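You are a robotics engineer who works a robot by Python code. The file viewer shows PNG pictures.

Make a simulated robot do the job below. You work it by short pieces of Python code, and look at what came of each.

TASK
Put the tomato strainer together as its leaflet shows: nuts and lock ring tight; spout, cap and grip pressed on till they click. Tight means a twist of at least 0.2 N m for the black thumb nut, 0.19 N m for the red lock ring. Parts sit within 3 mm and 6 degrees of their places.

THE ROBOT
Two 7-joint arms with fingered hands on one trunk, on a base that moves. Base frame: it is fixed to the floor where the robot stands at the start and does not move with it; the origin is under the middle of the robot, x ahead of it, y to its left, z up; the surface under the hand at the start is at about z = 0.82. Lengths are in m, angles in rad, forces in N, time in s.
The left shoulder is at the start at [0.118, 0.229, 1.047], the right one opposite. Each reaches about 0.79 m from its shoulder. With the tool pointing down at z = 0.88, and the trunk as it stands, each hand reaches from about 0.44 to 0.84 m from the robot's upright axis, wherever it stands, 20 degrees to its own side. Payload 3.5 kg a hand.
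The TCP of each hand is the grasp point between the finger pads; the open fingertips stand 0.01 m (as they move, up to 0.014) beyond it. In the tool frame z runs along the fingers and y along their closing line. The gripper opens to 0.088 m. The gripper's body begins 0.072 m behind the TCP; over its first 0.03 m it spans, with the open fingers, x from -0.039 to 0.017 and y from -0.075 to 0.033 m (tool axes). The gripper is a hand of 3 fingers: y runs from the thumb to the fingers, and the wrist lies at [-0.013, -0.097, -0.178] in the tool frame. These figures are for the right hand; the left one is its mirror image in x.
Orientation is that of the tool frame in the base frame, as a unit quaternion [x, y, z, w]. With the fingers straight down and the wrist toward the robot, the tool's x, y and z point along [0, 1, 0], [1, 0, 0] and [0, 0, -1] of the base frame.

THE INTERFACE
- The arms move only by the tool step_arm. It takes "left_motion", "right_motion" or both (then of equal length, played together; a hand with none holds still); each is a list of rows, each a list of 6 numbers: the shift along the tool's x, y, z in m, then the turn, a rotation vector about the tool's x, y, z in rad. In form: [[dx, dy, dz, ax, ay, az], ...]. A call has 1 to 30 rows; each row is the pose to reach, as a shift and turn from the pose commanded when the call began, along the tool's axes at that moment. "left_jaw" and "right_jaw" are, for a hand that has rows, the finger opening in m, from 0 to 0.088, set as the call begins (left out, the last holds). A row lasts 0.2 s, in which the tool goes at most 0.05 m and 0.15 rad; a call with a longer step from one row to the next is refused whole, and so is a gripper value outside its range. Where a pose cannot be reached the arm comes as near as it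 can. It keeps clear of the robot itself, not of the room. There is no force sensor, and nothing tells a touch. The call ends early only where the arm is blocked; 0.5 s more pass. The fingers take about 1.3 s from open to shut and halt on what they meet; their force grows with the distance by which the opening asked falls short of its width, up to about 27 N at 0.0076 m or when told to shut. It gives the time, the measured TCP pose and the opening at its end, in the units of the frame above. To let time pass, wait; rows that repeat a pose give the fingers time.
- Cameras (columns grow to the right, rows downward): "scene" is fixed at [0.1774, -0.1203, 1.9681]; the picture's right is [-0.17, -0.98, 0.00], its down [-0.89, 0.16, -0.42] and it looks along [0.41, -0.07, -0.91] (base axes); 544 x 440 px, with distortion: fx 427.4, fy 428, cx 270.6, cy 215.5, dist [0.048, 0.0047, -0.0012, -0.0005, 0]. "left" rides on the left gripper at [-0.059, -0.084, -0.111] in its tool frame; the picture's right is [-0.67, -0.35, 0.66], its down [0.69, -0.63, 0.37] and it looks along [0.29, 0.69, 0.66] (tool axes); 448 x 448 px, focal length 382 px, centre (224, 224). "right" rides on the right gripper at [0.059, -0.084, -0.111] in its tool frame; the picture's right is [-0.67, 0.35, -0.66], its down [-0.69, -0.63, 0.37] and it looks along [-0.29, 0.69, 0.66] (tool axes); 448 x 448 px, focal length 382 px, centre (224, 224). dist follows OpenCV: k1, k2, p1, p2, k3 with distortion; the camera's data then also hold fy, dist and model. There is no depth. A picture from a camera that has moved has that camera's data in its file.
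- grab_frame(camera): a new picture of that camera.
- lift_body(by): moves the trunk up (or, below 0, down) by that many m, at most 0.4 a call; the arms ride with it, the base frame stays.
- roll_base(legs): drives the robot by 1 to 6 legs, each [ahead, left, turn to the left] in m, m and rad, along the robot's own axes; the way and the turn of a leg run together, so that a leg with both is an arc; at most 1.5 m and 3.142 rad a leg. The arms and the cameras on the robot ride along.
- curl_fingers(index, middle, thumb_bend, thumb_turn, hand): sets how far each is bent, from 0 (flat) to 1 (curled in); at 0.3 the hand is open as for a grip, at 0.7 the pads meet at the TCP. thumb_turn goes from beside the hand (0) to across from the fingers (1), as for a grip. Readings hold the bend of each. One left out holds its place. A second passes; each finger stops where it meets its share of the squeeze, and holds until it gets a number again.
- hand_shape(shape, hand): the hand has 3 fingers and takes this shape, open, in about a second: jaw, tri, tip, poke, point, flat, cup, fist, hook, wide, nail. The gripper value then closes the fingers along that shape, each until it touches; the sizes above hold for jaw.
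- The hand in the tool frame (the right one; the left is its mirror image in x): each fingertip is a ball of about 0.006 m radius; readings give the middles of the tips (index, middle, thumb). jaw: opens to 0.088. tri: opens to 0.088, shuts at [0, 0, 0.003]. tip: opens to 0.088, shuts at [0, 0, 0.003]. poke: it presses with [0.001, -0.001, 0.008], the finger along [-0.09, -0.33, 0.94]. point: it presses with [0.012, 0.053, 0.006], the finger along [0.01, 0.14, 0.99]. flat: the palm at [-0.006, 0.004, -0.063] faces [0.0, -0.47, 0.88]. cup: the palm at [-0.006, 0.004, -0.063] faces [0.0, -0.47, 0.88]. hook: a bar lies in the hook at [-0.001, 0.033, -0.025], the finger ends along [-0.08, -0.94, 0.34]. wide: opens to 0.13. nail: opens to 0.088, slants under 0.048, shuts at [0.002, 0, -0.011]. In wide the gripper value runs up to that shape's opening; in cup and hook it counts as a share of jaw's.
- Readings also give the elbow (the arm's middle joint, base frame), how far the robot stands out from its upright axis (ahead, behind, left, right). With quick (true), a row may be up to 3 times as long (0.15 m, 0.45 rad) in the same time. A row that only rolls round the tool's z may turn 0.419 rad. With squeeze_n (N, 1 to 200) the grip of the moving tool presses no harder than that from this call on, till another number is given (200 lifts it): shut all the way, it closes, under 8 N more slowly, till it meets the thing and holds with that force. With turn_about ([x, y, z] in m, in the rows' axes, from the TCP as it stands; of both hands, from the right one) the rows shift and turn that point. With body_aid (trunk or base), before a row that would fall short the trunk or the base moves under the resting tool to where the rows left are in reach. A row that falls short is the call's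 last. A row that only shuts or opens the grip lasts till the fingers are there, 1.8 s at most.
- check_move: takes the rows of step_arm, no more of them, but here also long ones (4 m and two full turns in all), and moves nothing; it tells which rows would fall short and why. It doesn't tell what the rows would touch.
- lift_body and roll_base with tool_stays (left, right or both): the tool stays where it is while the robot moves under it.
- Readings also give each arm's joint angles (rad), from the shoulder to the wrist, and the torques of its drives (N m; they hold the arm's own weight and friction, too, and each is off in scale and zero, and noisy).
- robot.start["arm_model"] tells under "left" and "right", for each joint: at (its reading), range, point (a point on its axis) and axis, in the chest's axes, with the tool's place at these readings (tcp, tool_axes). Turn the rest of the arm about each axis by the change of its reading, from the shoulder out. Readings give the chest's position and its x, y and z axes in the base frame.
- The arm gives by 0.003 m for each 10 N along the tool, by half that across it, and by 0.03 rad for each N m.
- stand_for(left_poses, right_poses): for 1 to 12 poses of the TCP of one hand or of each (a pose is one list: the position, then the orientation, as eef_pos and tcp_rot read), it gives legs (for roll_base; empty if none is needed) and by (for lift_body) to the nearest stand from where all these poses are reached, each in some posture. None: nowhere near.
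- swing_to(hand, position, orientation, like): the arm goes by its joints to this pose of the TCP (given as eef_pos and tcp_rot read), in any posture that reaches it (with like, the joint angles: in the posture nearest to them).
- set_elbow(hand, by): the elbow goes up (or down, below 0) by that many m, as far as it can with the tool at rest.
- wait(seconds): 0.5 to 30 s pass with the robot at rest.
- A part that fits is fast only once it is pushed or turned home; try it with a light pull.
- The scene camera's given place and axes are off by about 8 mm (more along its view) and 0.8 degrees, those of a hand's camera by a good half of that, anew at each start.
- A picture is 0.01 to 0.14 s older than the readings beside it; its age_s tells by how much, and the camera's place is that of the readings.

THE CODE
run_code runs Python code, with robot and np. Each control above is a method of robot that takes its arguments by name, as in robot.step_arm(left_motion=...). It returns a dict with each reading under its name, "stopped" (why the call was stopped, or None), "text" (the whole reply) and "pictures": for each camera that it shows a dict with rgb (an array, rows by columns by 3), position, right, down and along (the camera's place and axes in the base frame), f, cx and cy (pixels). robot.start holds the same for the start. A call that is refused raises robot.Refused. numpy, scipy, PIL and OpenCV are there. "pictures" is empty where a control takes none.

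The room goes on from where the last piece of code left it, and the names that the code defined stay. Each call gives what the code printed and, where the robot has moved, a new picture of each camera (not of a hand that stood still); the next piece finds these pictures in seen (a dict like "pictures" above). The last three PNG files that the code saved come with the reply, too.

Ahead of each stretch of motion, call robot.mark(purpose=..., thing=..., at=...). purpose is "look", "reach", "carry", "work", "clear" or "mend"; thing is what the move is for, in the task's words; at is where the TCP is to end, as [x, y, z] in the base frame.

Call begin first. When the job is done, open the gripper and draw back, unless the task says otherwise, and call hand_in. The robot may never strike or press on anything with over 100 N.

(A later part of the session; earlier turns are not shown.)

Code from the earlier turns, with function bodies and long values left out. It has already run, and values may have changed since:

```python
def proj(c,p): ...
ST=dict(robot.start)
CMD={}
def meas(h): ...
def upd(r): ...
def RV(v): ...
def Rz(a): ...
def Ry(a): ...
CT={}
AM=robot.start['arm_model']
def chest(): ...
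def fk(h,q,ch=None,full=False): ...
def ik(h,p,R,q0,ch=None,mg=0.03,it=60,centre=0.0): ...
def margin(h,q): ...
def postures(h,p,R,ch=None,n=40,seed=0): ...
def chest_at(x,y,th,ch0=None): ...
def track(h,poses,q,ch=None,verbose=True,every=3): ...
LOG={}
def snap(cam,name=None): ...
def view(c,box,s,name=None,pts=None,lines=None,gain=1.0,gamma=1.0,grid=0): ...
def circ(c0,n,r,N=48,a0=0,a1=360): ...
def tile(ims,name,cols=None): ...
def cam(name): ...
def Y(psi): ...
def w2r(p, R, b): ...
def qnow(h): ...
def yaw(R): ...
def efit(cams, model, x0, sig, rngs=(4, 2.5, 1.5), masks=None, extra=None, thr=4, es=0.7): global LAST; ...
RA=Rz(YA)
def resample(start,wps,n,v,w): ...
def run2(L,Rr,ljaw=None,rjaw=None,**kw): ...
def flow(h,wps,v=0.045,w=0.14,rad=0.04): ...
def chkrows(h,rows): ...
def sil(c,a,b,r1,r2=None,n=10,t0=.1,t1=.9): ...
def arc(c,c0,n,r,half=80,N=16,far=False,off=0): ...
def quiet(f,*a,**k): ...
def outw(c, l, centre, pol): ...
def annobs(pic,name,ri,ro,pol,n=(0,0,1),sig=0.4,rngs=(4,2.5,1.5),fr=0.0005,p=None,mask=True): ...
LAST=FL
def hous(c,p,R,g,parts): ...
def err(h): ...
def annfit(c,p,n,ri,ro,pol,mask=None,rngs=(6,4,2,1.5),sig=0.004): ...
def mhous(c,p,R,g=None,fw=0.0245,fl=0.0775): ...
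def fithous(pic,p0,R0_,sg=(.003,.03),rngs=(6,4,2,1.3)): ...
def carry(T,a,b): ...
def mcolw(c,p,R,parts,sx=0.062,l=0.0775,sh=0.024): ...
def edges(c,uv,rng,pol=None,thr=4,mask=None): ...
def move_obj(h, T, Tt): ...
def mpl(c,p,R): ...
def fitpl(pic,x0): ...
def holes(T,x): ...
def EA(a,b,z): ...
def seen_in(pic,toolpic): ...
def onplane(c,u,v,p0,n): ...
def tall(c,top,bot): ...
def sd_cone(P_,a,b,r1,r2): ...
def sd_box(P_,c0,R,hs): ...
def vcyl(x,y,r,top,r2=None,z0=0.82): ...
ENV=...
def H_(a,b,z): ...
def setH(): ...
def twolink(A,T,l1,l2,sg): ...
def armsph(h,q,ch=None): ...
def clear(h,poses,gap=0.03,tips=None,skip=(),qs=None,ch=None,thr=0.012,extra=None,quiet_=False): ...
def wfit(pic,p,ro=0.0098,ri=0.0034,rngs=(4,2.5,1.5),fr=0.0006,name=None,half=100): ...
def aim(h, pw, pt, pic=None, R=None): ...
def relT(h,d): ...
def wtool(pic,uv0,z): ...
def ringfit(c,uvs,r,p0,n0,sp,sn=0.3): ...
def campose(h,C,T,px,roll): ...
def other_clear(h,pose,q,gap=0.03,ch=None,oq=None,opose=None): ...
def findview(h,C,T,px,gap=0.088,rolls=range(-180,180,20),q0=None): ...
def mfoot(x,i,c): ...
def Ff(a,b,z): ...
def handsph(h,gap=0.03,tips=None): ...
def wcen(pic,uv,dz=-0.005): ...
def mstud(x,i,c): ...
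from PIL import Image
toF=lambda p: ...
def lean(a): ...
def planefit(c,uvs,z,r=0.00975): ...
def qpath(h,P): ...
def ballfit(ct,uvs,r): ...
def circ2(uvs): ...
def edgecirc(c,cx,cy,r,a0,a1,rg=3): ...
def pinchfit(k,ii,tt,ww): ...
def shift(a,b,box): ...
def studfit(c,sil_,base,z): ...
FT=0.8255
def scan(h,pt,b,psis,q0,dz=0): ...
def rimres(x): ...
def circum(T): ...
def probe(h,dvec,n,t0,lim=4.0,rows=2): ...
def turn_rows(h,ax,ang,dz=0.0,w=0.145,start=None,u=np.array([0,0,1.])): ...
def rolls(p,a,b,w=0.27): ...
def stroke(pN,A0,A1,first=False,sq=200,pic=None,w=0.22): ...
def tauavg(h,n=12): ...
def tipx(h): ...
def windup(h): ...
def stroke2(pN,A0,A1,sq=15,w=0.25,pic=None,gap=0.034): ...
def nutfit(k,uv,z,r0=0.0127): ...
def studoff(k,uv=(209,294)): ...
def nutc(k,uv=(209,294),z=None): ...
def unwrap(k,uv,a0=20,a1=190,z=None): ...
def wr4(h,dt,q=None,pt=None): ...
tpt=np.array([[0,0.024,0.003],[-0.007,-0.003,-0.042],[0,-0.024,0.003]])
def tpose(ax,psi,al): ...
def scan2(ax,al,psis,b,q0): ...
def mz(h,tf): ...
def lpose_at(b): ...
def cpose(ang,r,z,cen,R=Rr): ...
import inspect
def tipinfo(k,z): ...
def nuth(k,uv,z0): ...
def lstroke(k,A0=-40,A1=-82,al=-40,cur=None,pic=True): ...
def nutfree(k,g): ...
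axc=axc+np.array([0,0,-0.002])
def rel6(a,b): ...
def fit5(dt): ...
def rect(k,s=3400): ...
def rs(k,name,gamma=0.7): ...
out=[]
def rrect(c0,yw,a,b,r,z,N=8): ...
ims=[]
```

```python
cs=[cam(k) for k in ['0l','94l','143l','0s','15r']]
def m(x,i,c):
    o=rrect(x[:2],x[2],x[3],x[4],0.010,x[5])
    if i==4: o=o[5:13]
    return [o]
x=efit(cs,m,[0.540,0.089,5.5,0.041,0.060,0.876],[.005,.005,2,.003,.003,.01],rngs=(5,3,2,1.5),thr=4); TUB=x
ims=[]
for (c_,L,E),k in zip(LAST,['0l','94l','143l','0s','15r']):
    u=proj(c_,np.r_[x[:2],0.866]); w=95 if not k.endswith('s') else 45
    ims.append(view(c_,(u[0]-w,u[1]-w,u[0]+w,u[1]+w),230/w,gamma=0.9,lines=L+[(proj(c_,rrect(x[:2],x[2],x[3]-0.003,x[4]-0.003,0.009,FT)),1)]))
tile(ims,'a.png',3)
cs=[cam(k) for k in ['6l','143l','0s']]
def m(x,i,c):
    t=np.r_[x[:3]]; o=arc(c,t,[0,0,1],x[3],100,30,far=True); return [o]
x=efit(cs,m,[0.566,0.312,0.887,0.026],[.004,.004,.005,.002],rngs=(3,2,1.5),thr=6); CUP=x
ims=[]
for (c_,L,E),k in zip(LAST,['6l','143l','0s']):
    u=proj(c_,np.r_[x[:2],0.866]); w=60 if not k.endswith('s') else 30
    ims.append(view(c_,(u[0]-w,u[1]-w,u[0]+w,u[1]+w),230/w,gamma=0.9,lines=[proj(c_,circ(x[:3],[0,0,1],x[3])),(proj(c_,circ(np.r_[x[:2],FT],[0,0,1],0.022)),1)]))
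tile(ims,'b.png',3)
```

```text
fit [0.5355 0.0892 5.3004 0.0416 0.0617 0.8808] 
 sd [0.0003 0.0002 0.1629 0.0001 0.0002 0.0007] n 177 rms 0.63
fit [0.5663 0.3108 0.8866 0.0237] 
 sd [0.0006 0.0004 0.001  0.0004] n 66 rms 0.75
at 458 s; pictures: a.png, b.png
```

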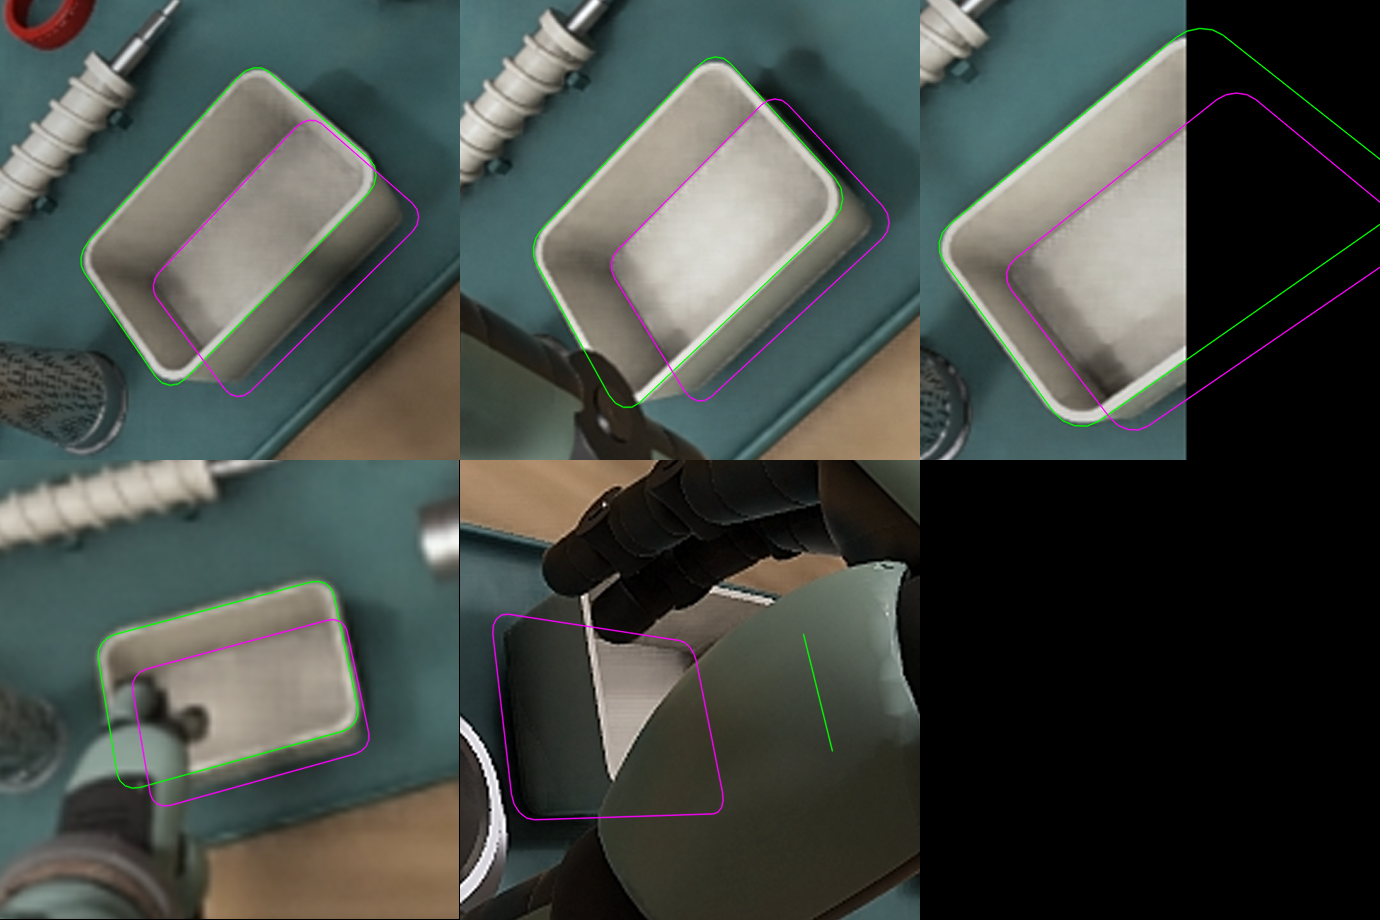

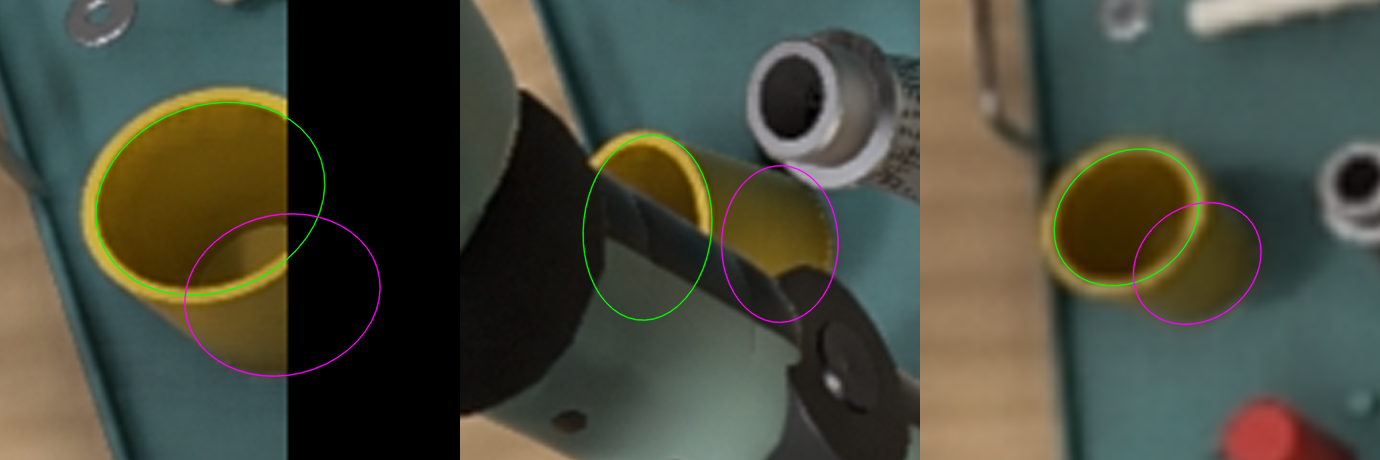

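```python
ENV['tub']=('b',(TUB[0],TUB[1],0.853),Rz(TUB[2]),(0.0416,0.0617,0.028)); ENV['cup']=('c',(0.5663,0.3108,0.82),(0.5663,0.3108,0.887),0.0215,0.026)
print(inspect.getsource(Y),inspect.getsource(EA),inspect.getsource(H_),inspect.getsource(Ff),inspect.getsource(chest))
e1,e2,ez=RA[:,0],RA[:,1],np.array([0,0,1.])
def TR(z,y):
    z=np.array(z,float); z/=np.linalg.norm(z); y=np.array(y,float); y=y-z*(y@z); y/=np.linalg.norm(y); return np.c_[np.cross(y,z),y,z]
import time
def best(h,p,R,b,dz=0,seeds=None,n=10):
    ch=chest_at(*b); ch=(ch[0]+[0,0,dz],ch[1]); ps=postures(h,np.array(p),R,ch,n=n); return ps
t=time.time()
for b in [(0.10,-0.25,0),(0.10,-0.25,-0.3)]:
    print(b)
    for nm,p,R in [('cup pick0',(0.566,0.311,0.87),Y(0)),('cup pick40',(0.566,0.311,0.87),Y(40)),('cup pl-40',Ff(-1,208,-82),Y(-40)),('cup pl-70',Ff(-1,208,-82),Y(-70)),('tub pick',(0.5355,0.089,0.865),Y(5)),('tub pl',Ff(0,107,-88),Y(-96)),
                   ('aug pl',Ff(0,80,33),Y(-6)),('horiz yfw',Ff(0,50,33),TR(-e2,e1)),('horiz yup',Ff(0,50,33),TR(-e2,ez)),('horiz ydn',Ff(0,50,33),TR(-e2,-ez)),('horiz yfw far',Ff(0,220,33),TR(-e2,e1)),('horiz yup far',Ff(0,220,33),TR(-e2,ez))]:
        ps=best('left',p,R,b); print('  ',nm,[(q.round(1).tolist(),round(margin('left',q).min(),2)) for q in ps[:3]])
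print(time.time()-t)
```

```text
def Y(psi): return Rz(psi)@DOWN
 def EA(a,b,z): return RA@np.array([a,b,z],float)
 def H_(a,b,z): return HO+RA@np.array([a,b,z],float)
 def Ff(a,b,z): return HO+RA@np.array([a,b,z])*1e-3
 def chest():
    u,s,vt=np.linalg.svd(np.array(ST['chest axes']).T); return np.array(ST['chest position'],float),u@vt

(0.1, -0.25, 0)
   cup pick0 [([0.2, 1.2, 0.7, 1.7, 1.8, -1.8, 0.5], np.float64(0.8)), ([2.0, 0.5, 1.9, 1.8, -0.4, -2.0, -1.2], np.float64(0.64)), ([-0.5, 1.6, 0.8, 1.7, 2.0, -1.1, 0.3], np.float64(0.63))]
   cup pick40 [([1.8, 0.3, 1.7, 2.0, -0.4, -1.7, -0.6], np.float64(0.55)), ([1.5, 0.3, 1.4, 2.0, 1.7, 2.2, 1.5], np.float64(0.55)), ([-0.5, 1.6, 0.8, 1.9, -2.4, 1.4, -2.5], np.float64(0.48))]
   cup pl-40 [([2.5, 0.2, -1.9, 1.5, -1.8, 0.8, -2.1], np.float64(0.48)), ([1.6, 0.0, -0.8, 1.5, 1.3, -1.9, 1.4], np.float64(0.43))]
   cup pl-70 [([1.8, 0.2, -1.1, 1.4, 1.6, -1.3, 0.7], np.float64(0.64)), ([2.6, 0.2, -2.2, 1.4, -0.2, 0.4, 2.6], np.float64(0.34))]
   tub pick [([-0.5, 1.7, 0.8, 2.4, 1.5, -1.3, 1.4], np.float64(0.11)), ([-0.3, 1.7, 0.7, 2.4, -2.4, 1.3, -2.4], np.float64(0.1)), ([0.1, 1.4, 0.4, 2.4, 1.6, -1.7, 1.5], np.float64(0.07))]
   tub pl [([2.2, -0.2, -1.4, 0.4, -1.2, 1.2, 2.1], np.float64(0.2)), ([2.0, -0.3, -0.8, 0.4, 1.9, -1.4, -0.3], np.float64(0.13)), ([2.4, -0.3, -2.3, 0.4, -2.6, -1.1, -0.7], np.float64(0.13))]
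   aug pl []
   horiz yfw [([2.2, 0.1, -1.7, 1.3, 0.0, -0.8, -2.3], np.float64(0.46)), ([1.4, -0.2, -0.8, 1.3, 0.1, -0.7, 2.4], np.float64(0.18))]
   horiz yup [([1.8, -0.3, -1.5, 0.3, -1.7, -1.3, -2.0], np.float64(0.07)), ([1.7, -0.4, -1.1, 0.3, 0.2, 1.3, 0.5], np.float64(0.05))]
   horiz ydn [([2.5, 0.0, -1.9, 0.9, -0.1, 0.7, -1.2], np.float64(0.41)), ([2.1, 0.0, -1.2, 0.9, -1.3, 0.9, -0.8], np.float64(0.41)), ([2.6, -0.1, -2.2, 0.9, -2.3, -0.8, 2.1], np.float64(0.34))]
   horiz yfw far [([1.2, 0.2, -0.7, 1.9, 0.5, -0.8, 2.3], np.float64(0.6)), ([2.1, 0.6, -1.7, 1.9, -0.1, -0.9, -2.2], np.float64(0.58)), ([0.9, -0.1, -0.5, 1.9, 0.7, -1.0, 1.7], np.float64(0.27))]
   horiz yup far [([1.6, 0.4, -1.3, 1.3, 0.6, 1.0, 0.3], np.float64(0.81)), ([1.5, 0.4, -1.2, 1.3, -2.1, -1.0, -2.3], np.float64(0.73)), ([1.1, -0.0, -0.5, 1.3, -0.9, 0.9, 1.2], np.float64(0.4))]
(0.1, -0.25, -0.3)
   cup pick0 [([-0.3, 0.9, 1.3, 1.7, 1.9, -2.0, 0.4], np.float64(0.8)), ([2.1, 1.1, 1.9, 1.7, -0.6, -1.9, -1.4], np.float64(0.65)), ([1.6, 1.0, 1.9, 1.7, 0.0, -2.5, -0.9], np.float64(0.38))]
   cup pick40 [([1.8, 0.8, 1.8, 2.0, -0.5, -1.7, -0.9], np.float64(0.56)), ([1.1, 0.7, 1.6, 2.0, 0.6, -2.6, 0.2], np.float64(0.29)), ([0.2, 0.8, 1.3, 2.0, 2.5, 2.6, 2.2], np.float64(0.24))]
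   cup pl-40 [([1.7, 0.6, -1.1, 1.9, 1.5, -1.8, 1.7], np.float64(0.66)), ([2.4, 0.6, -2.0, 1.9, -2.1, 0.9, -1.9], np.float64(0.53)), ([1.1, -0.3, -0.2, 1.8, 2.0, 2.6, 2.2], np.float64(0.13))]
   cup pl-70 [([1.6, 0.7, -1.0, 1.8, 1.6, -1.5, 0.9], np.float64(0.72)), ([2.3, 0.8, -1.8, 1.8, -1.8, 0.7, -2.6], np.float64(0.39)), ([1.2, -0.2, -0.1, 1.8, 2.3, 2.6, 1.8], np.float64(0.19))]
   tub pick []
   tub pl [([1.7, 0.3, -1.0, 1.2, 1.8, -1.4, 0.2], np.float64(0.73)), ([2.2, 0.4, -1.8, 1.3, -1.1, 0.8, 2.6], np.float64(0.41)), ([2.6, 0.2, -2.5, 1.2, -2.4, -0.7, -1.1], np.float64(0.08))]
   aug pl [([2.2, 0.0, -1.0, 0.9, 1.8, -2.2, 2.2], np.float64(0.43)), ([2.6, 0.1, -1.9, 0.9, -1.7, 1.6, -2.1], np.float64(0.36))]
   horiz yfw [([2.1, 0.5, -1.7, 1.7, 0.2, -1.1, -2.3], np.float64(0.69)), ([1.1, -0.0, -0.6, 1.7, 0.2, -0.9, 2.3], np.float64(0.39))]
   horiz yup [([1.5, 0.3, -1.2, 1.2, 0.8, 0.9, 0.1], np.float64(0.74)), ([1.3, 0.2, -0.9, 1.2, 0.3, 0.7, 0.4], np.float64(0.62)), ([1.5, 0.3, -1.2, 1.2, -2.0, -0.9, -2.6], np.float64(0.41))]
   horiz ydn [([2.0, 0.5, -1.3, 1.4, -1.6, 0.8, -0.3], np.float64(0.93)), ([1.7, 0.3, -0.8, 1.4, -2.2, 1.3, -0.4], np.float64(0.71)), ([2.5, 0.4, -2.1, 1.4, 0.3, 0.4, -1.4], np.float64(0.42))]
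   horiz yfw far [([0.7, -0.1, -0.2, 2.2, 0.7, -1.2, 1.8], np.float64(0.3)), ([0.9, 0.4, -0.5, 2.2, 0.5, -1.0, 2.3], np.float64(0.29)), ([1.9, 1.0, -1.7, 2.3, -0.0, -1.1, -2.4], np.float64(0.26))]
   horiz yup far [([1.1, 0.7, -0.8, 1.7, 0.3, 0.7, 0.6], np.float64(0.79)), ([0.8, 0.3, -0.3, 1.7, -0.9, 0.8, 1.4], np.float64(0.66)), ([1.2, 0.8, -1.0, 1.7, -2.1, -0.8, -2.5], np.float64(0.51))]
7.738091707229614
at 458 s; pictures: none, as the robot has not moved
```

```python
QL0=np.array([1.7,0.6,-1.1,1.9,1.5,-1.8,1.7])
def sol(h,p,R,ch,seed,it=70):
    q,e=ik(h,np.array(p),R,seed,ch,mg=0.03,centre=0.25,it=it); return q,e
KEY=[('cupP',(0.566,0.311,0.87),Y(10),[2.0,1.5,-1.0,1.9,2.4,-1.8,1.5]),('cupS',Ff(-1,208,-82),Y(-60),[1.6,0.7,-1.0,1.8,1.6,-1.5,0.9]),('tubP',(0.5355,0.089,0.865),Y(5),[1.5,1.4,-0.6,2.3,2.2,-1.9,1.7]),('tubS',Ff(0,107,-88),Y(-96),[1.7,0.3,-1.0,1.2,1.8,-1.4,0.2]),
     ('augP',(0.666,0.145,0.846),Y(5),[1.5,1.4,-0.6,2.0,2.2,-1.9,1.7]),('augS',Ff(0,80,33),Y(-6),[2.2,0.0,-1.0,0.9,1.8,-2.2,2.2]),('augS-35',Ff(0,80,33),Y(-6)@Ry(-35),[2.2,0.3,-1.0,1.2,1.8,-2.0,2.2]),('augP-35',(0.666,0.145,0.846),Y(5)@Ry(-35),[1.5,1.4,-0.6,2.0,2.2,-1.9,1.7])]
for b in [(0.04,-0.28,-0.3),(0.04,-0.28,-0.45),(0.0,-0.28,-0.45),(0.0,-0.28,-0.6),(0.04,-0.2,-0.45),(0.04,-0.2,-0.6),(0.08,-0.28,-0.15)]:
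    ch=chest_at(*b); print(b,'shoulder',fk('left',QL0,ch,True)[2][1].round(2))
    for nm,p,R,s in KEY:
        q,e=sol('left',p,R,ch,s); print('   %-8s'%nm,'e %.3f'%e,q.round(2),'m %.2f'%margin('left',q).min(),'el',fk('left',q,ch,True)[2][3].round(2))
print((Y(-6)@Ry(-35))[:,2],ST['stands out'])
```

```text
(0.04, -0.28, -0.3) shoulder [ 0.23 -0.1   1.03]
   cupP     e 0.000 [ 1.94  2.43 -1.95  1.51  2.14 -0.89  0.07] m 0.13 el [0.2  0.2  1.09]
   cupS     e 0.000 [ 1.61  0.75 -0.99  1.72  1.57 -1.46  0.97] m 0.79 el [ 0.53 -0.09  0.99]
   tubP     e 0.000 [ 1.29  2.52 -1.45  2.35  1.48 -0.6   1.04] m 0.04 el [0.19 0.16 1.18]
   tubS     e 0.000 [ 1.67  0.35 -0.84  1.11  1.86 -1.48  0.04] m 0.75 el [ 0.51 -0.2   0.98]
   augP     e 0.000 [ 0.92  2.14 -1.12  1.77  1.83 -0.55  0.66] m 0.42 el [0.3  0.17 1.15]
   augS     e 0.000 [ 2.18  0.18 -1.17  0.95  1.77 -2.05  2.05] m 0.58 el [ 0.45 -0.29  1.11]
   augS-35  e 0.000 [ 1.86  0.45 -0.97  1.53  1.36 -1.66  2.32] m 0.69 el [ 0.51 -0.19  1.04]
   augP-35  e 0.000 [ 2.44  2.2  -2.48  1.42  2.73 -0.82 -0.04] m 0.08 el [0.28 0.2  1.06]
(0.04, -0.28, -0.45) shoulder [ 0.25 -0.13  1.03]
   cupP     e 0.000 [ 1.57  2.54 -1.96  1.43  2.6  -0.72 -0.34] m 0.03 el [0.23 0.16 1.13]
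   cupS     e 0.000 [ 1.53  0.99 -0.95  1.9   1.59 -1.45  1.07] m 0.61 el [ 0.55 -0.08  1.  ]
   tubP     e 0.058 [ 1.14  2.54 -1.53  2.28  1.51 -0.47  0.96] m 0.03 el [0.26 0.12 1.2 ]
   tubS     e 0.000 [ 1.58  0.62 -0.85  1.37  1.87 -1.46  0.18] m 0.99 el [ 0.54 -0.19  0.97]
   augP     e 0.000 [ 1.26  2.32 -1.6   1.78  1.95 -0.48  0.45] m 0.24 el [0.31 0.14 1.16]
   augS     e 0.000 [ 2.19  0.46 -1.33  1.24  1.93 -2.06  2.23] m 0.77 el [ 0.49 -0.28  1.13]
   augS-35  e 0.000 [ 1.81  0.69 -0.99  1.72  1.42 -1.73  2.45] m 0.55 el [ 0.55 -0.2   1.05]
   augP-35  e 0.000 [ 2.35  2.47 -2.27  1.39  2.6  -0.99  0.04] m 0.10 el [0.28 0.17 1.03]
(0.0, -0.28, -0.45) shoulder [ 0.21 -0.13  1.03]
   cupP     e 0.000 [ 2.03  2.51 -2.    1.3   2.19 -0.99 -0.02] m 0.06 el [0.21 0.17 1.07]
   cupS     e 0.000 [ 1.51  0.97 -0.92  1.75  1.61 -1.43  0.91] m 0.76 el [ 0.51 -0.09  1.  ]
   tubP     e 0.028 [ 1.16  2.54 -1.5   2.21  1.59 -0.46  0.88] m 0.03 el [0.22 0.12 1.19]
   tubS     e 0.000 [ 1.59  0.57 -0.79  1.18  1.9  -1.5   0.03] m 0.96 el [ 0.5  -0.21  0.98]
   augP     e 0.000 [ 1.19  2.2  -1.5   1.63  2.04 -0.52  0.41] m 0.36 el [0.3  0.14 1.15]
   augS     e 0.000 [ 2.11  0.43 -1.21  1.1   1.8  -2.07  2.09] m 0.79 el [ 0.46 -0.28  1.11]
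   augS-35  e 0.000 [ 1.77  0.69 -0.94  1.6   1.38 -1.65  2.29] m 0.71 el [ 0.51 -0.19  1.04]
   augP-35  e 0.000 [ 2.64  2.4  -2.43  1.2   2.52 -1.08  0.1 ] m 0.14 el [0.28 0.16 1.01]
(0.0, -0.28, -0.6) shoulder [ 0.23 -0.16  1.03]
   cupP     e 0.001 [ 1.61  2.54 -2.12  1.18  2.83 -0.81 -0.5 ] m 0.03 el [0.26 0.13 1.13]
   cupS     e 0.000 [ 1.39  1.24 -0.85  1.91  1.63 -1.38  0.96] m 0.60 el [ 0.53 -0.08  1.01]
   tubP     e 0.062 [ 0.93  2.54 -1.72  2.03  2.77 -0.1  -0.45] m 0.03 el [0.29 0.07 1.21]
   tubS     e 0.000 [ 1.47  0.85 -0.78  1.42  1.93 -1.46  0.13] m 0.93 el [ 0.53 -0.2   0.97]
   augP     e 0.000 [ 1.52  2.39 -1.87  1.6   2.11 -0.56  0.24] m 0.17 el [0.3  0.11 1.14]
   augS     e 0.000 [ 2.12  0.72 -1.35  1.36  1.92 -2.06  2.23] m 0.77 el [ 0.49 -0.28  1.13]
   augS-35  e 0.000 [ 1.72  0.95 -0.94  1.79  1.45 -1.69  2.4 ] m 0.60 el [ 0.53 -0.19  1.05]
   augP-35  e 0.000 [ 2.4   2.54 -2.23  1.13  2.63 -1.16  0.02] m 0.03 el [0.29 0.13 1.02]
(0.04, -0.2, -0.45) shoulder [ 0.25 -0.05  1.03]
   cupP     e 0.012 [ 1.06  2.54 -1.73  1.76  2.83 -0.39 -0.45] m 0.03 el [0.26 0.2  1.2 ]
   cupS     e 0.000 [ 1.63  0.74 -1.    1.64  1.53 -1.48  1.07] m 0.87 el [ 0.55 -0.08  1.  ]
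   tubP     e 0.036 [ 1.63  2.54 -1.65  2.48  1.48 -0.96  1.27] m 0.03 el [0.24 0.24 1.14]
   tubS     e 0.000 [ 1.7   0.34 -0.82  0.96  1.8  -1.45  0.04] m 0.74 el [ 0.51 -0.2   0.99]
   augP     e 0.000 [ 1.05  2.31 -1.32  2.    1.55 -0.53  1.04] m 0.26 el [0.32 0.21 1.17]
   augS     e 0.000 [ 2.19  0.03 -1.07  0.54  1.59 -1.99  1.89] m 0.44 el [ 0.42 -0.29  1.1 ]
   augS-35  e 0.000 [ 1.87  0.43 -0.97  1.37  1.31 -1.67  2.33] m 0.67 el [ 0.52 -0.19  1.04]
   augP-35  e 0.000 [ 2.08  2.41 -2.17  1.72  2.52 -0.64  0.12] m 0.16 el [0.28 0.25 1.07]
(0.04, -0.2, -0.6) shoulder [ 0.27 -0.08  1.03]
   cupP     e 0.047 [ 1.18  2.54 -1.95  1.57  2.83 -0.53 -0.41] m 0.03 el [0.31 0.18 1.18]
   cupS     e 0.000 [ 1.54  1.   -0.97  1.83  1.55 -1.48  1.16] m 0.68 el [ 0.58 -0.08  1.01]
   tubP     e 0.087 [ 1.12  2.54 -1.49  2.48  1.24 -0.73  1.54] m 0.03 el [0.32 0.16 1.2 ]
   tubS     e 0.000 [ 1.59  0.62 -0.84  1.25  1.82 -1.44  0.2 ] m 1.02 el [ 0.55 -0.19  0.98]
   augP     e 0.000 [ 1.22  2.49 -1.64  1.99  1.64 -0.43  0.83] m 0.08 el [0.32 0.17 1.18]
   augS     e 0.000 [ 2.14  0.4  -1.27  0.99  1.85 -2.11  2.19] m 0.75 el [ 0.48 -0.28  1.11]
   augS-35  e 0.000 [ 1.82  0.68 -1.    1.58  1.39 -1.75  2.47] m 0.53 el [ 0.55 -0.2   1.05]
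   augP-35  e 0.008 [ 1.83  2.54 -2.11  1.66  2.83 -0.68 -0.14] m 0.03 el [0.3  0.21 1.09]
(0.08, -0.28, -0.15) shoulder [ 0.24 -0.07  1.03]
   cupP     e 0.000 [ 1.77  2.32 -1.83  1.66  2.12 -0.78  0.12] m 0.24 el [0.2  0.22 1.11]
   cupS     e 0.000 [ 1.7   0.53 -1.04  1.68  1.55 -1.47  1.01] m 0.84 el [ 0.54 -0.09  1.  ]
   tubP     e 0.000 [ 1.18  2.41 -1.23  2.44  1.4  -0.65  1.21] m 0.07 el [0.2  0.18 1.18]
   tubS     e 0.000 [ 1.76  0.14 -0.89  1.03  1.85 -1.45  0.03] m 0.54 el [ 0.51 -0.2   0.99]
   augP     e 0.000 [ 0.66  2.04 -0.7   1.86  1.68 -0.69  0.86] m 0.53 el [0.3  0.2  1.13]
   augS     e 0.000 [ 2.28 -0.08 -1.11  0.77  1.73 -2.    1.98] m 0.33 el [ 0.44 -0.29  1.11]
   augS-35  e 0.000 [ 1.94  0.24 -1.    1.44  1.34 -1.63  2.33] m 0.64 el [ 0.52 -0.19  1.05]
   augP-35  e 0.000 [ 2.33  2.03 -2.45  1.57  2.83 -0.66 -0.14] m 0.03 el [0.29 0.22 1.09]
[-0.06   -0.5704 -0.8192] [0.651, 0.262, 0.531, 0.657]
at 458 s; pictures: none, as the robot has not moved
```

```python
S_=(0.035,-0.28,-0.3); chS=chest_at(*S_)
print(AM['right']['rg'].round(2).tolist(), robot.start['right_joint angles'], robot.start['left_joint angles'])
def campx(h,pose,pts):
    t,Rc=CT[h]; p,R=pose; M=R@Rc; d=(np.atleast_2d(pts)-(p+R@t))@M; return np.c_[224+382*d[:,0]/d[:,2],224+382*d[:,1]/d[:,2],d[:,2]*1000].round(0)
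h='right'
for p,ps in [((0.42,-0.72,1.07),20),((0.42,-0.72,1.07),0),((0.42,-0.70,1.07),-20),((0.40,-0.68,1.10),-10),((0.42,-0.70,1.07),-35)]:
    pr=w2r(p,Y(ps),S_); lift=(CMD[h][0]+[0,0,0.05],CMD[h][1])
    P=flow(h,[lift,(np.array([0.60,-0.65,1.13]),Y(-55)@Ry(-15)),pr]); qs,es=track(h,P,qnow(h),verbose=False)
    o=clear(h,[(np.array(p),Y(ps))],0.036,tips=tpt,qs=qs[-1:],ch=chS,quiet_=True)
    print(p,ps,'now',pr[0].round(3),round(yaw(pr[1])),'err %.4f'%es.max(),qs[-1].round(2),'m %.2f'%margin(h,qs[-1]).min(),o[:2]); print(campx(h,(np.array(p),Y(ps)),[Ff(0,61,33),Ff(0,180,33),Ff(0,107,-76),Ff(0,208,-66),Ff(0,-95,33)]).tolist())
h='left'
P=flow(h,[(np.r_[TUB[:2],0.94],Y(5.3)),(np.r_[TUB[:2],0.867],Y(5.3))]); qs,es=track(h,P,qnow(h)); chkrows(h,P)
```

```text
[[-1.15, 2.97], [-0.4, 2.57], [-2.57, 2.57], [0.03, 2.51], [-2.86, 2.86], [-2.86, 2.86], [-3.0, 3.0]] [1.939, 1.684, -0.806, 1.986, -2.149, 2.059, -3.009] [2.637, 1.131, -1.347, 2.133, 2.47, -1.972, 2.229]
(0.42, -0.72, 1.07) 20 now [ 0.614 -0.364  1.07 ] 43 err 0.1255 [ 2.95  1.8  -2.18  2.16 -1.77  1.23 -2.98] m 0.02 [(np.float64(-23.6), 'rightwall', 0, 'upper'), (np.float64(108.5), 'inlet', 0, 'indextip')]
[[190.0, 107.0, 318.0], [128.0, -17.0, 323.0], [107.0, 128.0, 392.0], [68.0, 35.0, 390.0], [276.0, 275.0, 311.0]]
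(0.42, -0.72, 1.07) 0 now [ 0.614 -0.364  1.07 ] 23 err 0.1081 [ 2.95  1.49 -2.55  1.85 -1.45  0.97 -2.98] m 0.02 [(np.float64(16.6), 'rightwall', 0, 'upper'), (np.float64(109.3), 'inlet', 0, 'indextip')]
[[116.0, 59.0, 280.0], [-7.0, -91.0, 255.0], [24.0, 95.0, 342.0], [-64.0, -13.0, 314.0], [247.0, 219.0, 314.0]]
(0.42, -0.7, 1.07) -20 now [ 0.606 -0.346  1.07 ] 3 err 0.1059 [ 2.95  1.31 -2.55  1.68 -1.39  1.21 -2.89] m 0.02 [(np.float64(50.7), 'rightwall', 0, 'upper'), (np.float64(107.3), 'inlet', 0, 'indextip')]
[[47.0, 44.0, 243.0], [-178.0, -128.0, 190.0], [-58.0, 97.0, 295.0], [-225.0, -17.0, 243.0], [226.0, 182.0, 313.0]]
(0.4, -0.68, 1.1) -10 now [ 0.58  -0.335  1.1  ] 13 err 0.1351 [ 2.95  1.29 -2.55  1.69 -1.28  1.15 -2.98] m 0.02 [(np.float64(54.9), 'rightwall', 0, 'upper'), (np.float64(131.2), 'inlet', 0, 'indextip')]
[[111.0, 92.0, 306.0], [-24.0, -37.0, 266.0], [20.0, 123.0, 363.0], [-81.0, 30.0, 322.0], [243.0, 217.0, 359.0]]
(0.42, -0.7, 1.07) -35 now [ 0.606 -0.346  1.07 ] -12 err 0.1032 [ 2.95  1.22 -2.55  1.7  -1.55  1.33 -2.55] m 0.02 [(np.float64(70.7), 'rightwall', 0, 'upper'), (np.float64(112.3), 'inlet', 0, 'indextip')]
[[-40.0, 29.0, 208.0], [-423.0, -167.0, 138.0], [-154.0, 103.0, 253.0], [-430.0, -8.0, 187.0], [191.0, 147.0, 300.0]]
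0 [0.4928 0.1276 1.0862] [ 2.43  1.58 -1.26  2.26  2.41 -1.96  1.89] err 0.0000 elbow [0.28 0.38 1.18]
3 [0.5269 0.097  0.9686] [ 2.13  1.44 -1.32  2.42  1.95 -1.74  2.03] err 0.0000 elbow [0.33 0.37 1.15]
6 [0.5355 0.0892 0.867 ] [ 1.86  1.33 -1.42  2.48  1.55 -1.68  2.17] err 0.0000 elbow [0.37 0.37 1.1 ]
left 7 rows: every row is in reach
at 458 s; pictures: scene
```

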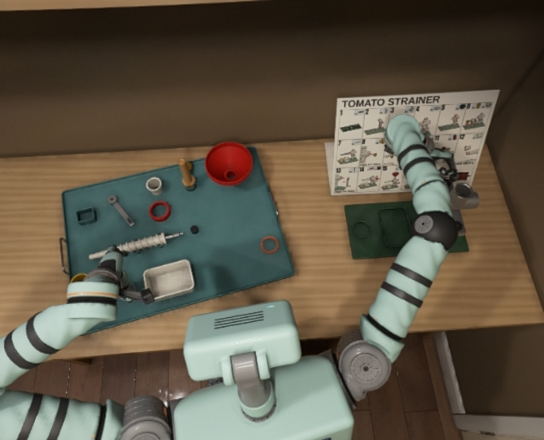

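```python
h='right'
def HS(al=70,pitch=0,u=None):
    # handshake grip: part axis u in tool = (-sin al,0,cos al) -> +e2 ; pitch down about e2
    R0=np.c_[-e2,-ez,e1]@Ry(al-90).T
    if abs((R0@np.array([-np.sin(np.radians(al)),0,np.cos(np.radians(al))]))@e2-1)>1e-6: R0=np.c_[-e2,-ez,e1]@Ry(al-90)
    return RV(e2*np.radians(pitch))@R0
def PD(az,al=70): # palm down, pointing to azimuth az
    d=np.array([np.cos(np.radians(az)),np.sin(np.radians(az)),0]); z=d*np.sin(np.radians(al))-ez*np.cos(np.radians(al)); return TR(z,np.cross(d,ez))
print(HS().round(2),PD(0).round(2),qnow(h))
def lst(nm,p,R,b,tips=tpt,n=24):
    ch=chest_at(*b); print(nm,b)
    for q in postures(h,np.array(p),R,ch,n=n)[:7]:
        if q[1]<0.2: continue
        o=clear(h,[(np.array(p),R)],0.036,tips=tips,qs=[q],ch=ch,quiet_=True)[0]
        print('    ',q.round(2),'m %.2f'%margin(h,q).min(),'el',fk(h,q,ch,True)[2][3].round(2),float(o[0]),o[1],o[3])
lst('view',(0.42,-0.72,1.07),Y(20),S_); lst('HS0',Ff(0,-105,33),HS(70,0),S_); lst('HS30',Ff(0,-105,33),HS(70,30),S_); lst('HS30',Ff(0,-105,33),HS(70,30),(0.05,-0.2,-0.3)); lst('cap',(0.684,0.012,0.837),PD(25),(0.05,0.0,0.3))
```

```text
[[ 0.24  0.    0.97]
 [-0.97  0.    0.24]
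 [ 0.   -1.    0.  ]] [[ 0.34  0.    0.94]
 [ 0.   -1.    0.  ]
 [ 0.94  0.   -0.34]] [ 2.292  1.328 -2.417  1.023 -2.545  2.276 -2.998]
view (0.035, -0.28, -0.3)
     [ 1.33  1.63 -0.29  1.83  2.48 -1.83  0.65] m 0.39 el [ 0.11 -0.84  1.08] -41.9 rightwall upper
     [ 1.57  1.75 -0.64  1.84 -1.65  1.66  2.66] m 0.34 el [ 0.09 -0.83  1.11] -38.0 rightwall upper
     [-0.7   2.05  1.52  1.71  2.52 -1.51  0.37] m 0.34 el [ 0.07 -0.81  1.14] -21.4 rightwall upper
     [ 0.03  2.1   0.71  1.74  2.63 -1.39  0.25] m 0.23 el [ 0.06 -0.8   1.17] -10.3 rightwall upper
     [ 0.41  2.41  0.06  1.76 -0.78  1.12  2.4 ] m 0.16 el [ 0.04 -0.75  1.23] 43.2 rightwall upper
HS0 (0.035, -0.28, -0.3)
     [ 1.08  1.62 -0.56  1.83 -1.68  0.9  -0.23] m 0.68 el [ 0.1  -0.84  1.05] -48.2 rightwall upper
     [ 1.78  1.74 -1.43  1.86 -1.43  0.65 -0.23] m 0.66 el [ 0.1  -0.83  1.11] -38.3 rightwall upper
     [ 0.85  1.17  0.04  1.81 -2.22  1.49 -0.45] m 0.65 el [ 0.14 -0.83  0.93] -27.3 rightwall upper
     [ 0.99  0.63  0.43  1.83  1.73 -2.25 -2.59] m 0.41 el [ 0.24 -0.74  0.85] -8.7 table upper
     [-0.34  2.28  0.46  1.72 -0.6   0.39 -0.69] m 0.29 el [ 0.11 -0.79  1.18] 6.3 rightwall upper
HS30 (0.035, -0.28, -0.3)
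     [ 1.99  1.49 -1.46  1.46 -1.52  1.51 -0.5 ] m 0.98 el [ 0.17 -0.82  1.12] -12.9 rightwall upper
     [ 1.54  1.38 -0.77  1.45 -1.92  1.83 -0.54] m 0.94 el [ 0.19 -0.83  1.06] -19.5 rightwall upper
     [ 1.41  1.29 -0.52  1.44  2.33 -2.   -2.43] m 0.54 el [ 0.2  -0.82  1.03] -15.4 rightwall upper
     [-0.99  2.39  1.44  1.24  2.61 -1.48 -2.88] m 0.12 el [ 0.17 -0.79  1.13] 11.5 rightwall cam
     [-0.57  2.5   0.75  1.26 -0.9   1.28 -0.71] m 0.07 el [ 0.17 -0.76  1.18] 11.5 rightwall cam
HS30 (0.05, -0.2, -0.3)
     [ 1.59  1.44 -0.89  1.21 -1.84  1.85 -0.83] m 1.01 el [ 0.19 -0.75  1.07] 11.5 rightwall cam
     [ 1.99  1.51 -1.53  1.22 -1.47  1.61 -0.81] m 0.98 el [ 0.18 -0.74  1.12] 11.5 rightwall cam
     [ 2.26  0.38  1.96  1.22  0.84  2.19 -2.26] m 0.61 el [ 0.37 -0.54  1.14] 11.5 rightwall cam
     [ 2.33  0.42  2.07  1.21 -0.95 -2.05  2.35] m 0.49 el [ 0.36 -0.54  1.16] 11.5 rightwall cam
     [ 1.38  1.29 -0.4   1.2   2.35 -2.15 -2.61] m 0.39 el [ 0.21 -0.75  1.03] 11.5 rightwall cam
     [-0.73  2.47  0.81  0.97 -0.93  1.48 -1.01] m 0.09 el [ 0.19 -0.69  1.16] 11.5 rightwall cam
cap (0.05, 0.0, 0.3)
     [ 1.14  0.77 -1.06  2.05  0.81 -2.57 -2.3 ] m 0.30 el [ 0.5  -0.26  0.88] -42.3 tub wrist
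at 458 s; pictures: none, as the robot has not moved
```

```python
h='right'; rs_=np.random.RandomState(1); rg=AM[h]['rg']
LK=[(Ff(0,80,33),Y(-6)@Ry(-35),[1.86,0.45,-0.97,1.53,1.36,-1.66,2.32]),(Ff(0,80,33),Y(-6),[2.18,0.18,-1.17,0.95,1.77,-2.05,2.05]),(Ff(0,107,-88),Y(-96),[1.67,0.35,-0.84,1.11,1.86,-1.48,0.04])]
LQ=[sol('left',p,R,chS,s)[0] for p,R,s in LK]
def allsph(h,q,ch,gap=0.036):
    p,R=fk(h,q,ch); N,Pt,r=handsph(h,gap); n2,p2,r2=armsph(h,q,ch); return np.vstack([Pt@R.T+p,p2]),np.r_[r,r2]
LA=[allsph('left',q,chS) for q in LQ]; LP_=np.vstack([a for a,_ in LA]); LR_=np.concatenate([b for _,b in LA])
tg=[Ff(0,61,33),Ff(0,120,33),Ff(0,180,33)]
def score(q):
    p,R=fk(h,q,chS); A,ra=allsph(h,q,chS)
    dl=(np.linalg.norm(A[:,None]-LP_[None],axis=2)-ra[:,None]-LR_[None]).min()
    de=min((sd_cone(A,*e[1:]) if e[0]=='c' else sd_box(A,*e[1:])).__sub__(ra).min() for k,e in ENV.items() if k in ('table','rightwall','leaflet','inlet','barrel','plate','nutN'))
    loc=(A[:-13]-[S_[0],S_[1],0])@RV([0,0,S_[2]]); db=(np.hypot(loc[:,0]/1.0,loc[:,1]*0.8)-ra[:-13]).min()-0.2
    u=campx(h,(p,R),tg); fr=np.maximum(150-u[:,0],130-u[:,1]); ins=np.minimum(u[:,:2],448-u[:,:2]).min(1); vis=np.minimum(fr,ins); vis[u[:,2]<50]=-300
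    return dl,de,db,vis,u,p,R
def cost(q):
    dl,de,db,vis,u,p,R=score(q); m=margin(h,q).min()
    return max(0,0.07-dl)*30+max(0,0.07-de)*30+max(0,0.03-db)*30+np.maximum(0,25-vis).dot([1,1,0.5])/100+max(0,0.25-m)*5+u[0,2]/1000*2+max(0,0.5-q[1])*3+max(0,0.5-q[5])*3+max(0,q[4]+0.3)
from scipy.optimize import minimize
t=time.time(); out=[]
for i in range(7):
    q0=np.array([1.7,1.2,-1.0,1.9,-2.0,1.7,-2.0])+rs_.randn(7)*[.4,.3,.5,.2,.4,.4,.7]
    so=minimize(cost,q0,method='Nelder-Mead',options=dict(maxfev=900,initial_simplex=np.vstack([q0,q0+0.35*np.eye(7)]))); out.append((so.fun,so.x))
for f,q in sorted(out,key=lambda a:a[0]):
    dl,de,db,vis,u,p,R=score(q); print('%.2f'%f,q.round(2),'dl %.3f de %.3f db %.3f'%(dl,de,db),u.tolist(),p.round(3),'z',R[:,2].round(2),'y',R[:,1].round(2),'el',fk(h,q,chS,True)[2][3].round(2))
print(time.time()-t)
```

```text
0.84 [ 2.54  1.15 -0.97  1.66 -2.27  2.05 -2.71] dl 0.074 de 0.081 db 0.103 [[126.0, 424.0, 414.0], [78.0, 400.0, 401.0], [25.0, 374.0, 387.0]] [ 0.46  -0.508  1.293] z [ 0.36  0.13 -0.92] y [ 0.92 -0.19  0.33] el [ 0.21 -0.73  1.24]
0.87 [ 2.55  1.04 -0.87  1.68 -2.55  2.32 -2.74] dl 0.092 de 0.106 db 0.064 [[125.0, 422.0, 434.0], [77.0, 403.0, 415.0], [24.0, 383.0, 396.0]] [ 0.445 -0.486  1.303] z [ 0.41  0.08 -0.91] y [ 0.88 -0.28  0.38] el [ 0.23 -0.7   1.25]
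0.88 [ 2.49  1.17 -1.31  1.11 -1.42  1.47 -0.67] dl 0.092 de 0.072 db 0.296 [[407.0, 25.0, 353.0], [394.0, 87.0, 392.0], [384.0, 140.0, 431.0]] [ 0.601 -0.598  1.331] z [0.82 0.56 0.1 ] y [ 0.13 -0.01 -0.99] el [ 0.22 -0.74  1.22]
3.42 [ 1.37  1.05 -0.55  2.26 -2.59  1.98 -2.27] dl 0.023 de 0.019 db 0.183 [[427.0, 109.0, 191.0], [322.0, 62.0, 182.0], [204.0, 9.0, 173.0]] [ 0.478 -0.518  0.942] z [ 0.04  0.39 -0.92] y [ 0.94 -0.32 -0.09] el [ 0.25 -0.79  0.98]
7.90 [ 1.61  0.84 -1.23  2.26 -1.64  2.43 -1.19] dl 0.070 de 0.068 db 0.031 [[-322.0, 644.0, -146.0], [-140.0, 506.0, -176.0], [-9.0, 406.0, -206.0]] [ 0.208 -0.473  0.877] z [-0.82  0.39 -0.41] y [-0.24 -0.9  -0.37] el [ 0.32 -0.74  1.  ]
8.51 [ 1.5   0.97 -1.14  2.2  -1.32  1.92 -2.49] dl 0.070 de 0.047 db 0.030 [[-401.0, 159.0, -154.0], [-305.0, 278.0, -158.0], [-213.0, 393.0, -161.0]] [ 0.226 -0.443  0.907] z [-0.99  0.14  0.02] y [ 0.02  0.28 -0.96] el [ 0.28 -0.77  0.99]
9.61 [ 1.64  1.36 -1.07  1.87 -2.26  1.41 -2.46] dl -0.019 de -0.029 db 0.309 [[116.0, 24.0, 88.0], [-191.0, -183.0, 68.0], [-766.0, -568.0, 48.0]] [ 0.557 -0.675  0.922] z [ 0.04  0.16 -0.99] y [ 0.94 -0.34 -0.01] el [ 0.2  -0.82  1.07]
16.083189725875854
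at 458 s; pictures: none, as the robot has not moved
```

```python
h='right'; qn=qnow(h)
def cost(q):
    dl,de,db,vis,u,p,R=score(q); m=margin(h,q).min()
    return max(0,0.15-dl)*30+max(0,0.09-de)*30+max(0,0.04-db)*30+max(0,0.3-m)*5+0.05*np.sum((q-qn)**2)+max(0,1.08-p[2])*10+max(0,0.5-q[1])*3
out=[]
for i in range(3):
    q0=np.array([2.2,1.1,-1.3,1.9,-2.2,2.0,-2.3])+rs_.randn(7)*0.2
    so=minimize(cost,q0,method='Nelder-Mead',options=dict(maxfev=900,initial_simplex=np.vstack([q0,q0+0.3*np.eye(7)]))); out.append((so.fun,so.x))
out.sort(key=lambda a:a[0])
for f,q in out:
    dl,de,db,vis,u,p,R=score(q); print('%.2f'%f,q.round(2),'dl %.3f de %.3f db %.3f'%(dl,de,db),p.round(3),'z',R[:,2].round(2),'y',R[:,1].round(2),'el',fk(h,q,chS,True)[2][3].round(2),'now',fk(h,q)[0].round(3))
```

```text
0.10 [ 2.67  1.14 -1.55  0.95 -2.42  2.27 -1.94] dl 0.161 de 0.090 db 0.296 [ 0.537 -0.758  1.284] z [ 0.66  0.22 -0.72] y [-0.11 -0.92 -0.38] el [ 0.21 -0.72  1.25] now [ 0.737 -0.354  1.284]
0.16 [ 2.63  1.1  -1.07  1.04 -1.47  2.53 -2.7 ] dl 0.152 de 0.098 db 0.135 [ 0.333 -0.487  1.366] z [-0.52  0.73 -0.44] y [ 0.76  0.16 -0.63] el [ 0.21 -0.71  1.26] now [ 0.443 -0.183  1.366]
1.25 [ 2.67  1.14 -1.34  2.09 -1.48  2.56 -2.62] dl 0.118 de 0.090 db 0.037 [ 0.22  -0.482  1.108] z [-0.78 -0.05 -0.62] y [ 0.6  -0.34 -0.72] el [ 0.2  -0.72  1.25] now [ 0.337 -0.222  1.108]
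at 458 s; pictures: none, as the robot has not moved
```

```python
h='right'; QRP=out[0][1]; pr=fk(h,QRP)
PR=flow(h,[(CMD[h][0]+[0,0,0.06],CMD[h][1]),(np.array([0.66,-0.60,1.14]),Y(-72)@Ry(-10)),pr],rad=0.05); qs,es=track(h,PR,qnow(h),verbose=False); print(len(PR),es.max(),qs[-1].round(2))
clear(h,PR,0.036,tips=tpt,qs=qs,skip=('nutF',),thr=0.04); ok=chkrows(h,PR)
PL=resample(CMD['left'],[(np.r_[TUB[:2],0.925],Y(5.3))],len(PR),0.04,0.13)
assert ok
robot.mark(purpose="reach",thing="white tub",at=[float(TUB[0]),float(TUB[1]),0.925])
upd(robot.hand_shape(shape='wide',hand='left'))
r=run2(PL,PR,ljaw=0.108); print(ST['left_fingertips'],ST['right_elbow'] if 'right_elbow' in ST else [k for k in ST if 'elbow' in k])
snap('left','144l'); c_=cam('144l')
view(c_,(0,0,448,448),2,'a.png',lines=[proj(c_,rrect(TUB[:2],TUB[2],TUB[3],TUB[4],0.010,TUB[5]))]);
```

```text
14 0.017309541712498377 [ 2.76  1.13 -1.75  0.95 -2.22  2.15 -1.88]
clear: [(19.4, 'collar', 0, 'thumbtip'), (23.1, 'barrel', 0, 'thumbtip'), (28.2, 'inlet', 0, 'thumbtip'), (28.2, 'plate', 0, 'thumbtip'), (36.7, 'neck', 0, 'thumbtip')]
right 14 rows: right hand would fall short: row 2 (row 2: joint 3, 7 at its end (1 is at the shoulder); short by 0.034 m and 0.052 rad; another posture of the arm reaches the last pose; with body_aid the robot looks for a place from which the rows are in reach)
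Traceback (most recent call last):
  File "code250", line 5, in <module>
    assert ok
           ^^
AssertionError
at 458 s; pictures: scene
```

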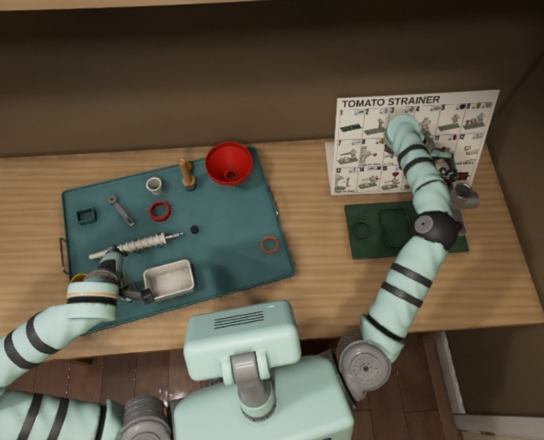

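```python
h='right'
PR=flow(h,[tpose(axc+[0,0,0.02],-73,-33),tpose(axc+[0.01,0.01,0.08],-72,-12),(np.array([0.665,-0.55,1.15]),Y(-72)@Ry(8)),pr],rad=0.05); qs,es=track(h,PR,qnow(h),verbose=False); print(len(PR),es.max(),qs[-1].round(2))
clear(h,PR,0.036,tips=tpt,qs=qs,thr=0.04); ok=chkrows(h,PR)
PL=resample(CMD['left'],[(np.r_[TUB[:2],0.925],Y(5.3))],len(PR),0.04,0.13)
assert ok
robot.mark(purpose="reach",thing="white tub",at=[float(TUB[0]),float(TUB[1]),0.925])
upd(robot.hand_shape(shape='wide',hand='left'))
r=run2(PL,PR,ljaw=0.108); print(ST['left_fingertips'],[(k,ST[k]) for k in ST if 'elbow' in k])
snap('left','144l'); c_=cam('144l')
view(c_,(0,0,448,448),2,'a.png',lines=[proj(c_,rrect(TUB[:2],TUB[2],TUB[3],TUB[4],0.010,TUB[5]))]);
```

```text
15 5.0256052447271936e-05 [ 2.75  1.13 -1.73  0.95 -2.24  2.17 -1.88]
clear: [(1.8, 'nutF', 0, 'indextip'), (10.0, 'plate', 0, 'thumbtip'), (19.4, 'collar', 1, 'thumbtip'), (23.1, 'barrel', 1, 'thumbtip'), (28.4, 'inlet', 1, 'thumbtip'), (32.2, 'neck', 0, 'thumbtip'), (39.3, 'post', 0, 'thumbtip')]
right 15 rows: every row is in reach
left t 462.9 pos [0.5352 0.0903 0.9242] err [-0.3047  1.0619 -0.8   ] rot err [0.0772 0.0847 0.0524] gap 0.1082 
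   q [2.054, 1.374, -1.4, 2.438, 1.766, -1.682, 2.091] tau [9.28, 2.08, 4.75, -1.87, -0.43, -0.03, -0.03]
right t 462.9 pos [ 0.7375 -0.3554  1.2866] err [ 0.8826 -1.4023  2.4974] rot err [-0.2214 -0.0735  0.3455] gap 0.0371 
   q [2.704, 1.15, -1.625, 0.962, -2.346, 2.222, -1.92] tau [7.68, -1.86, 2.7, -1.0, -0.31, -0.41, 0.01]
[[-0.0054, 0.0591, -0.0041], [0.0092, 0.0595, -0.0022], [0.0008, -0.0594, -0.0042]] [('left_elbow', [0.3556, 0.367, 1.1361]), ('right_elbow', [0.4092, -0.4463, 1.2545])]
at 463 s; pictures: scene, right, left, a.png
```

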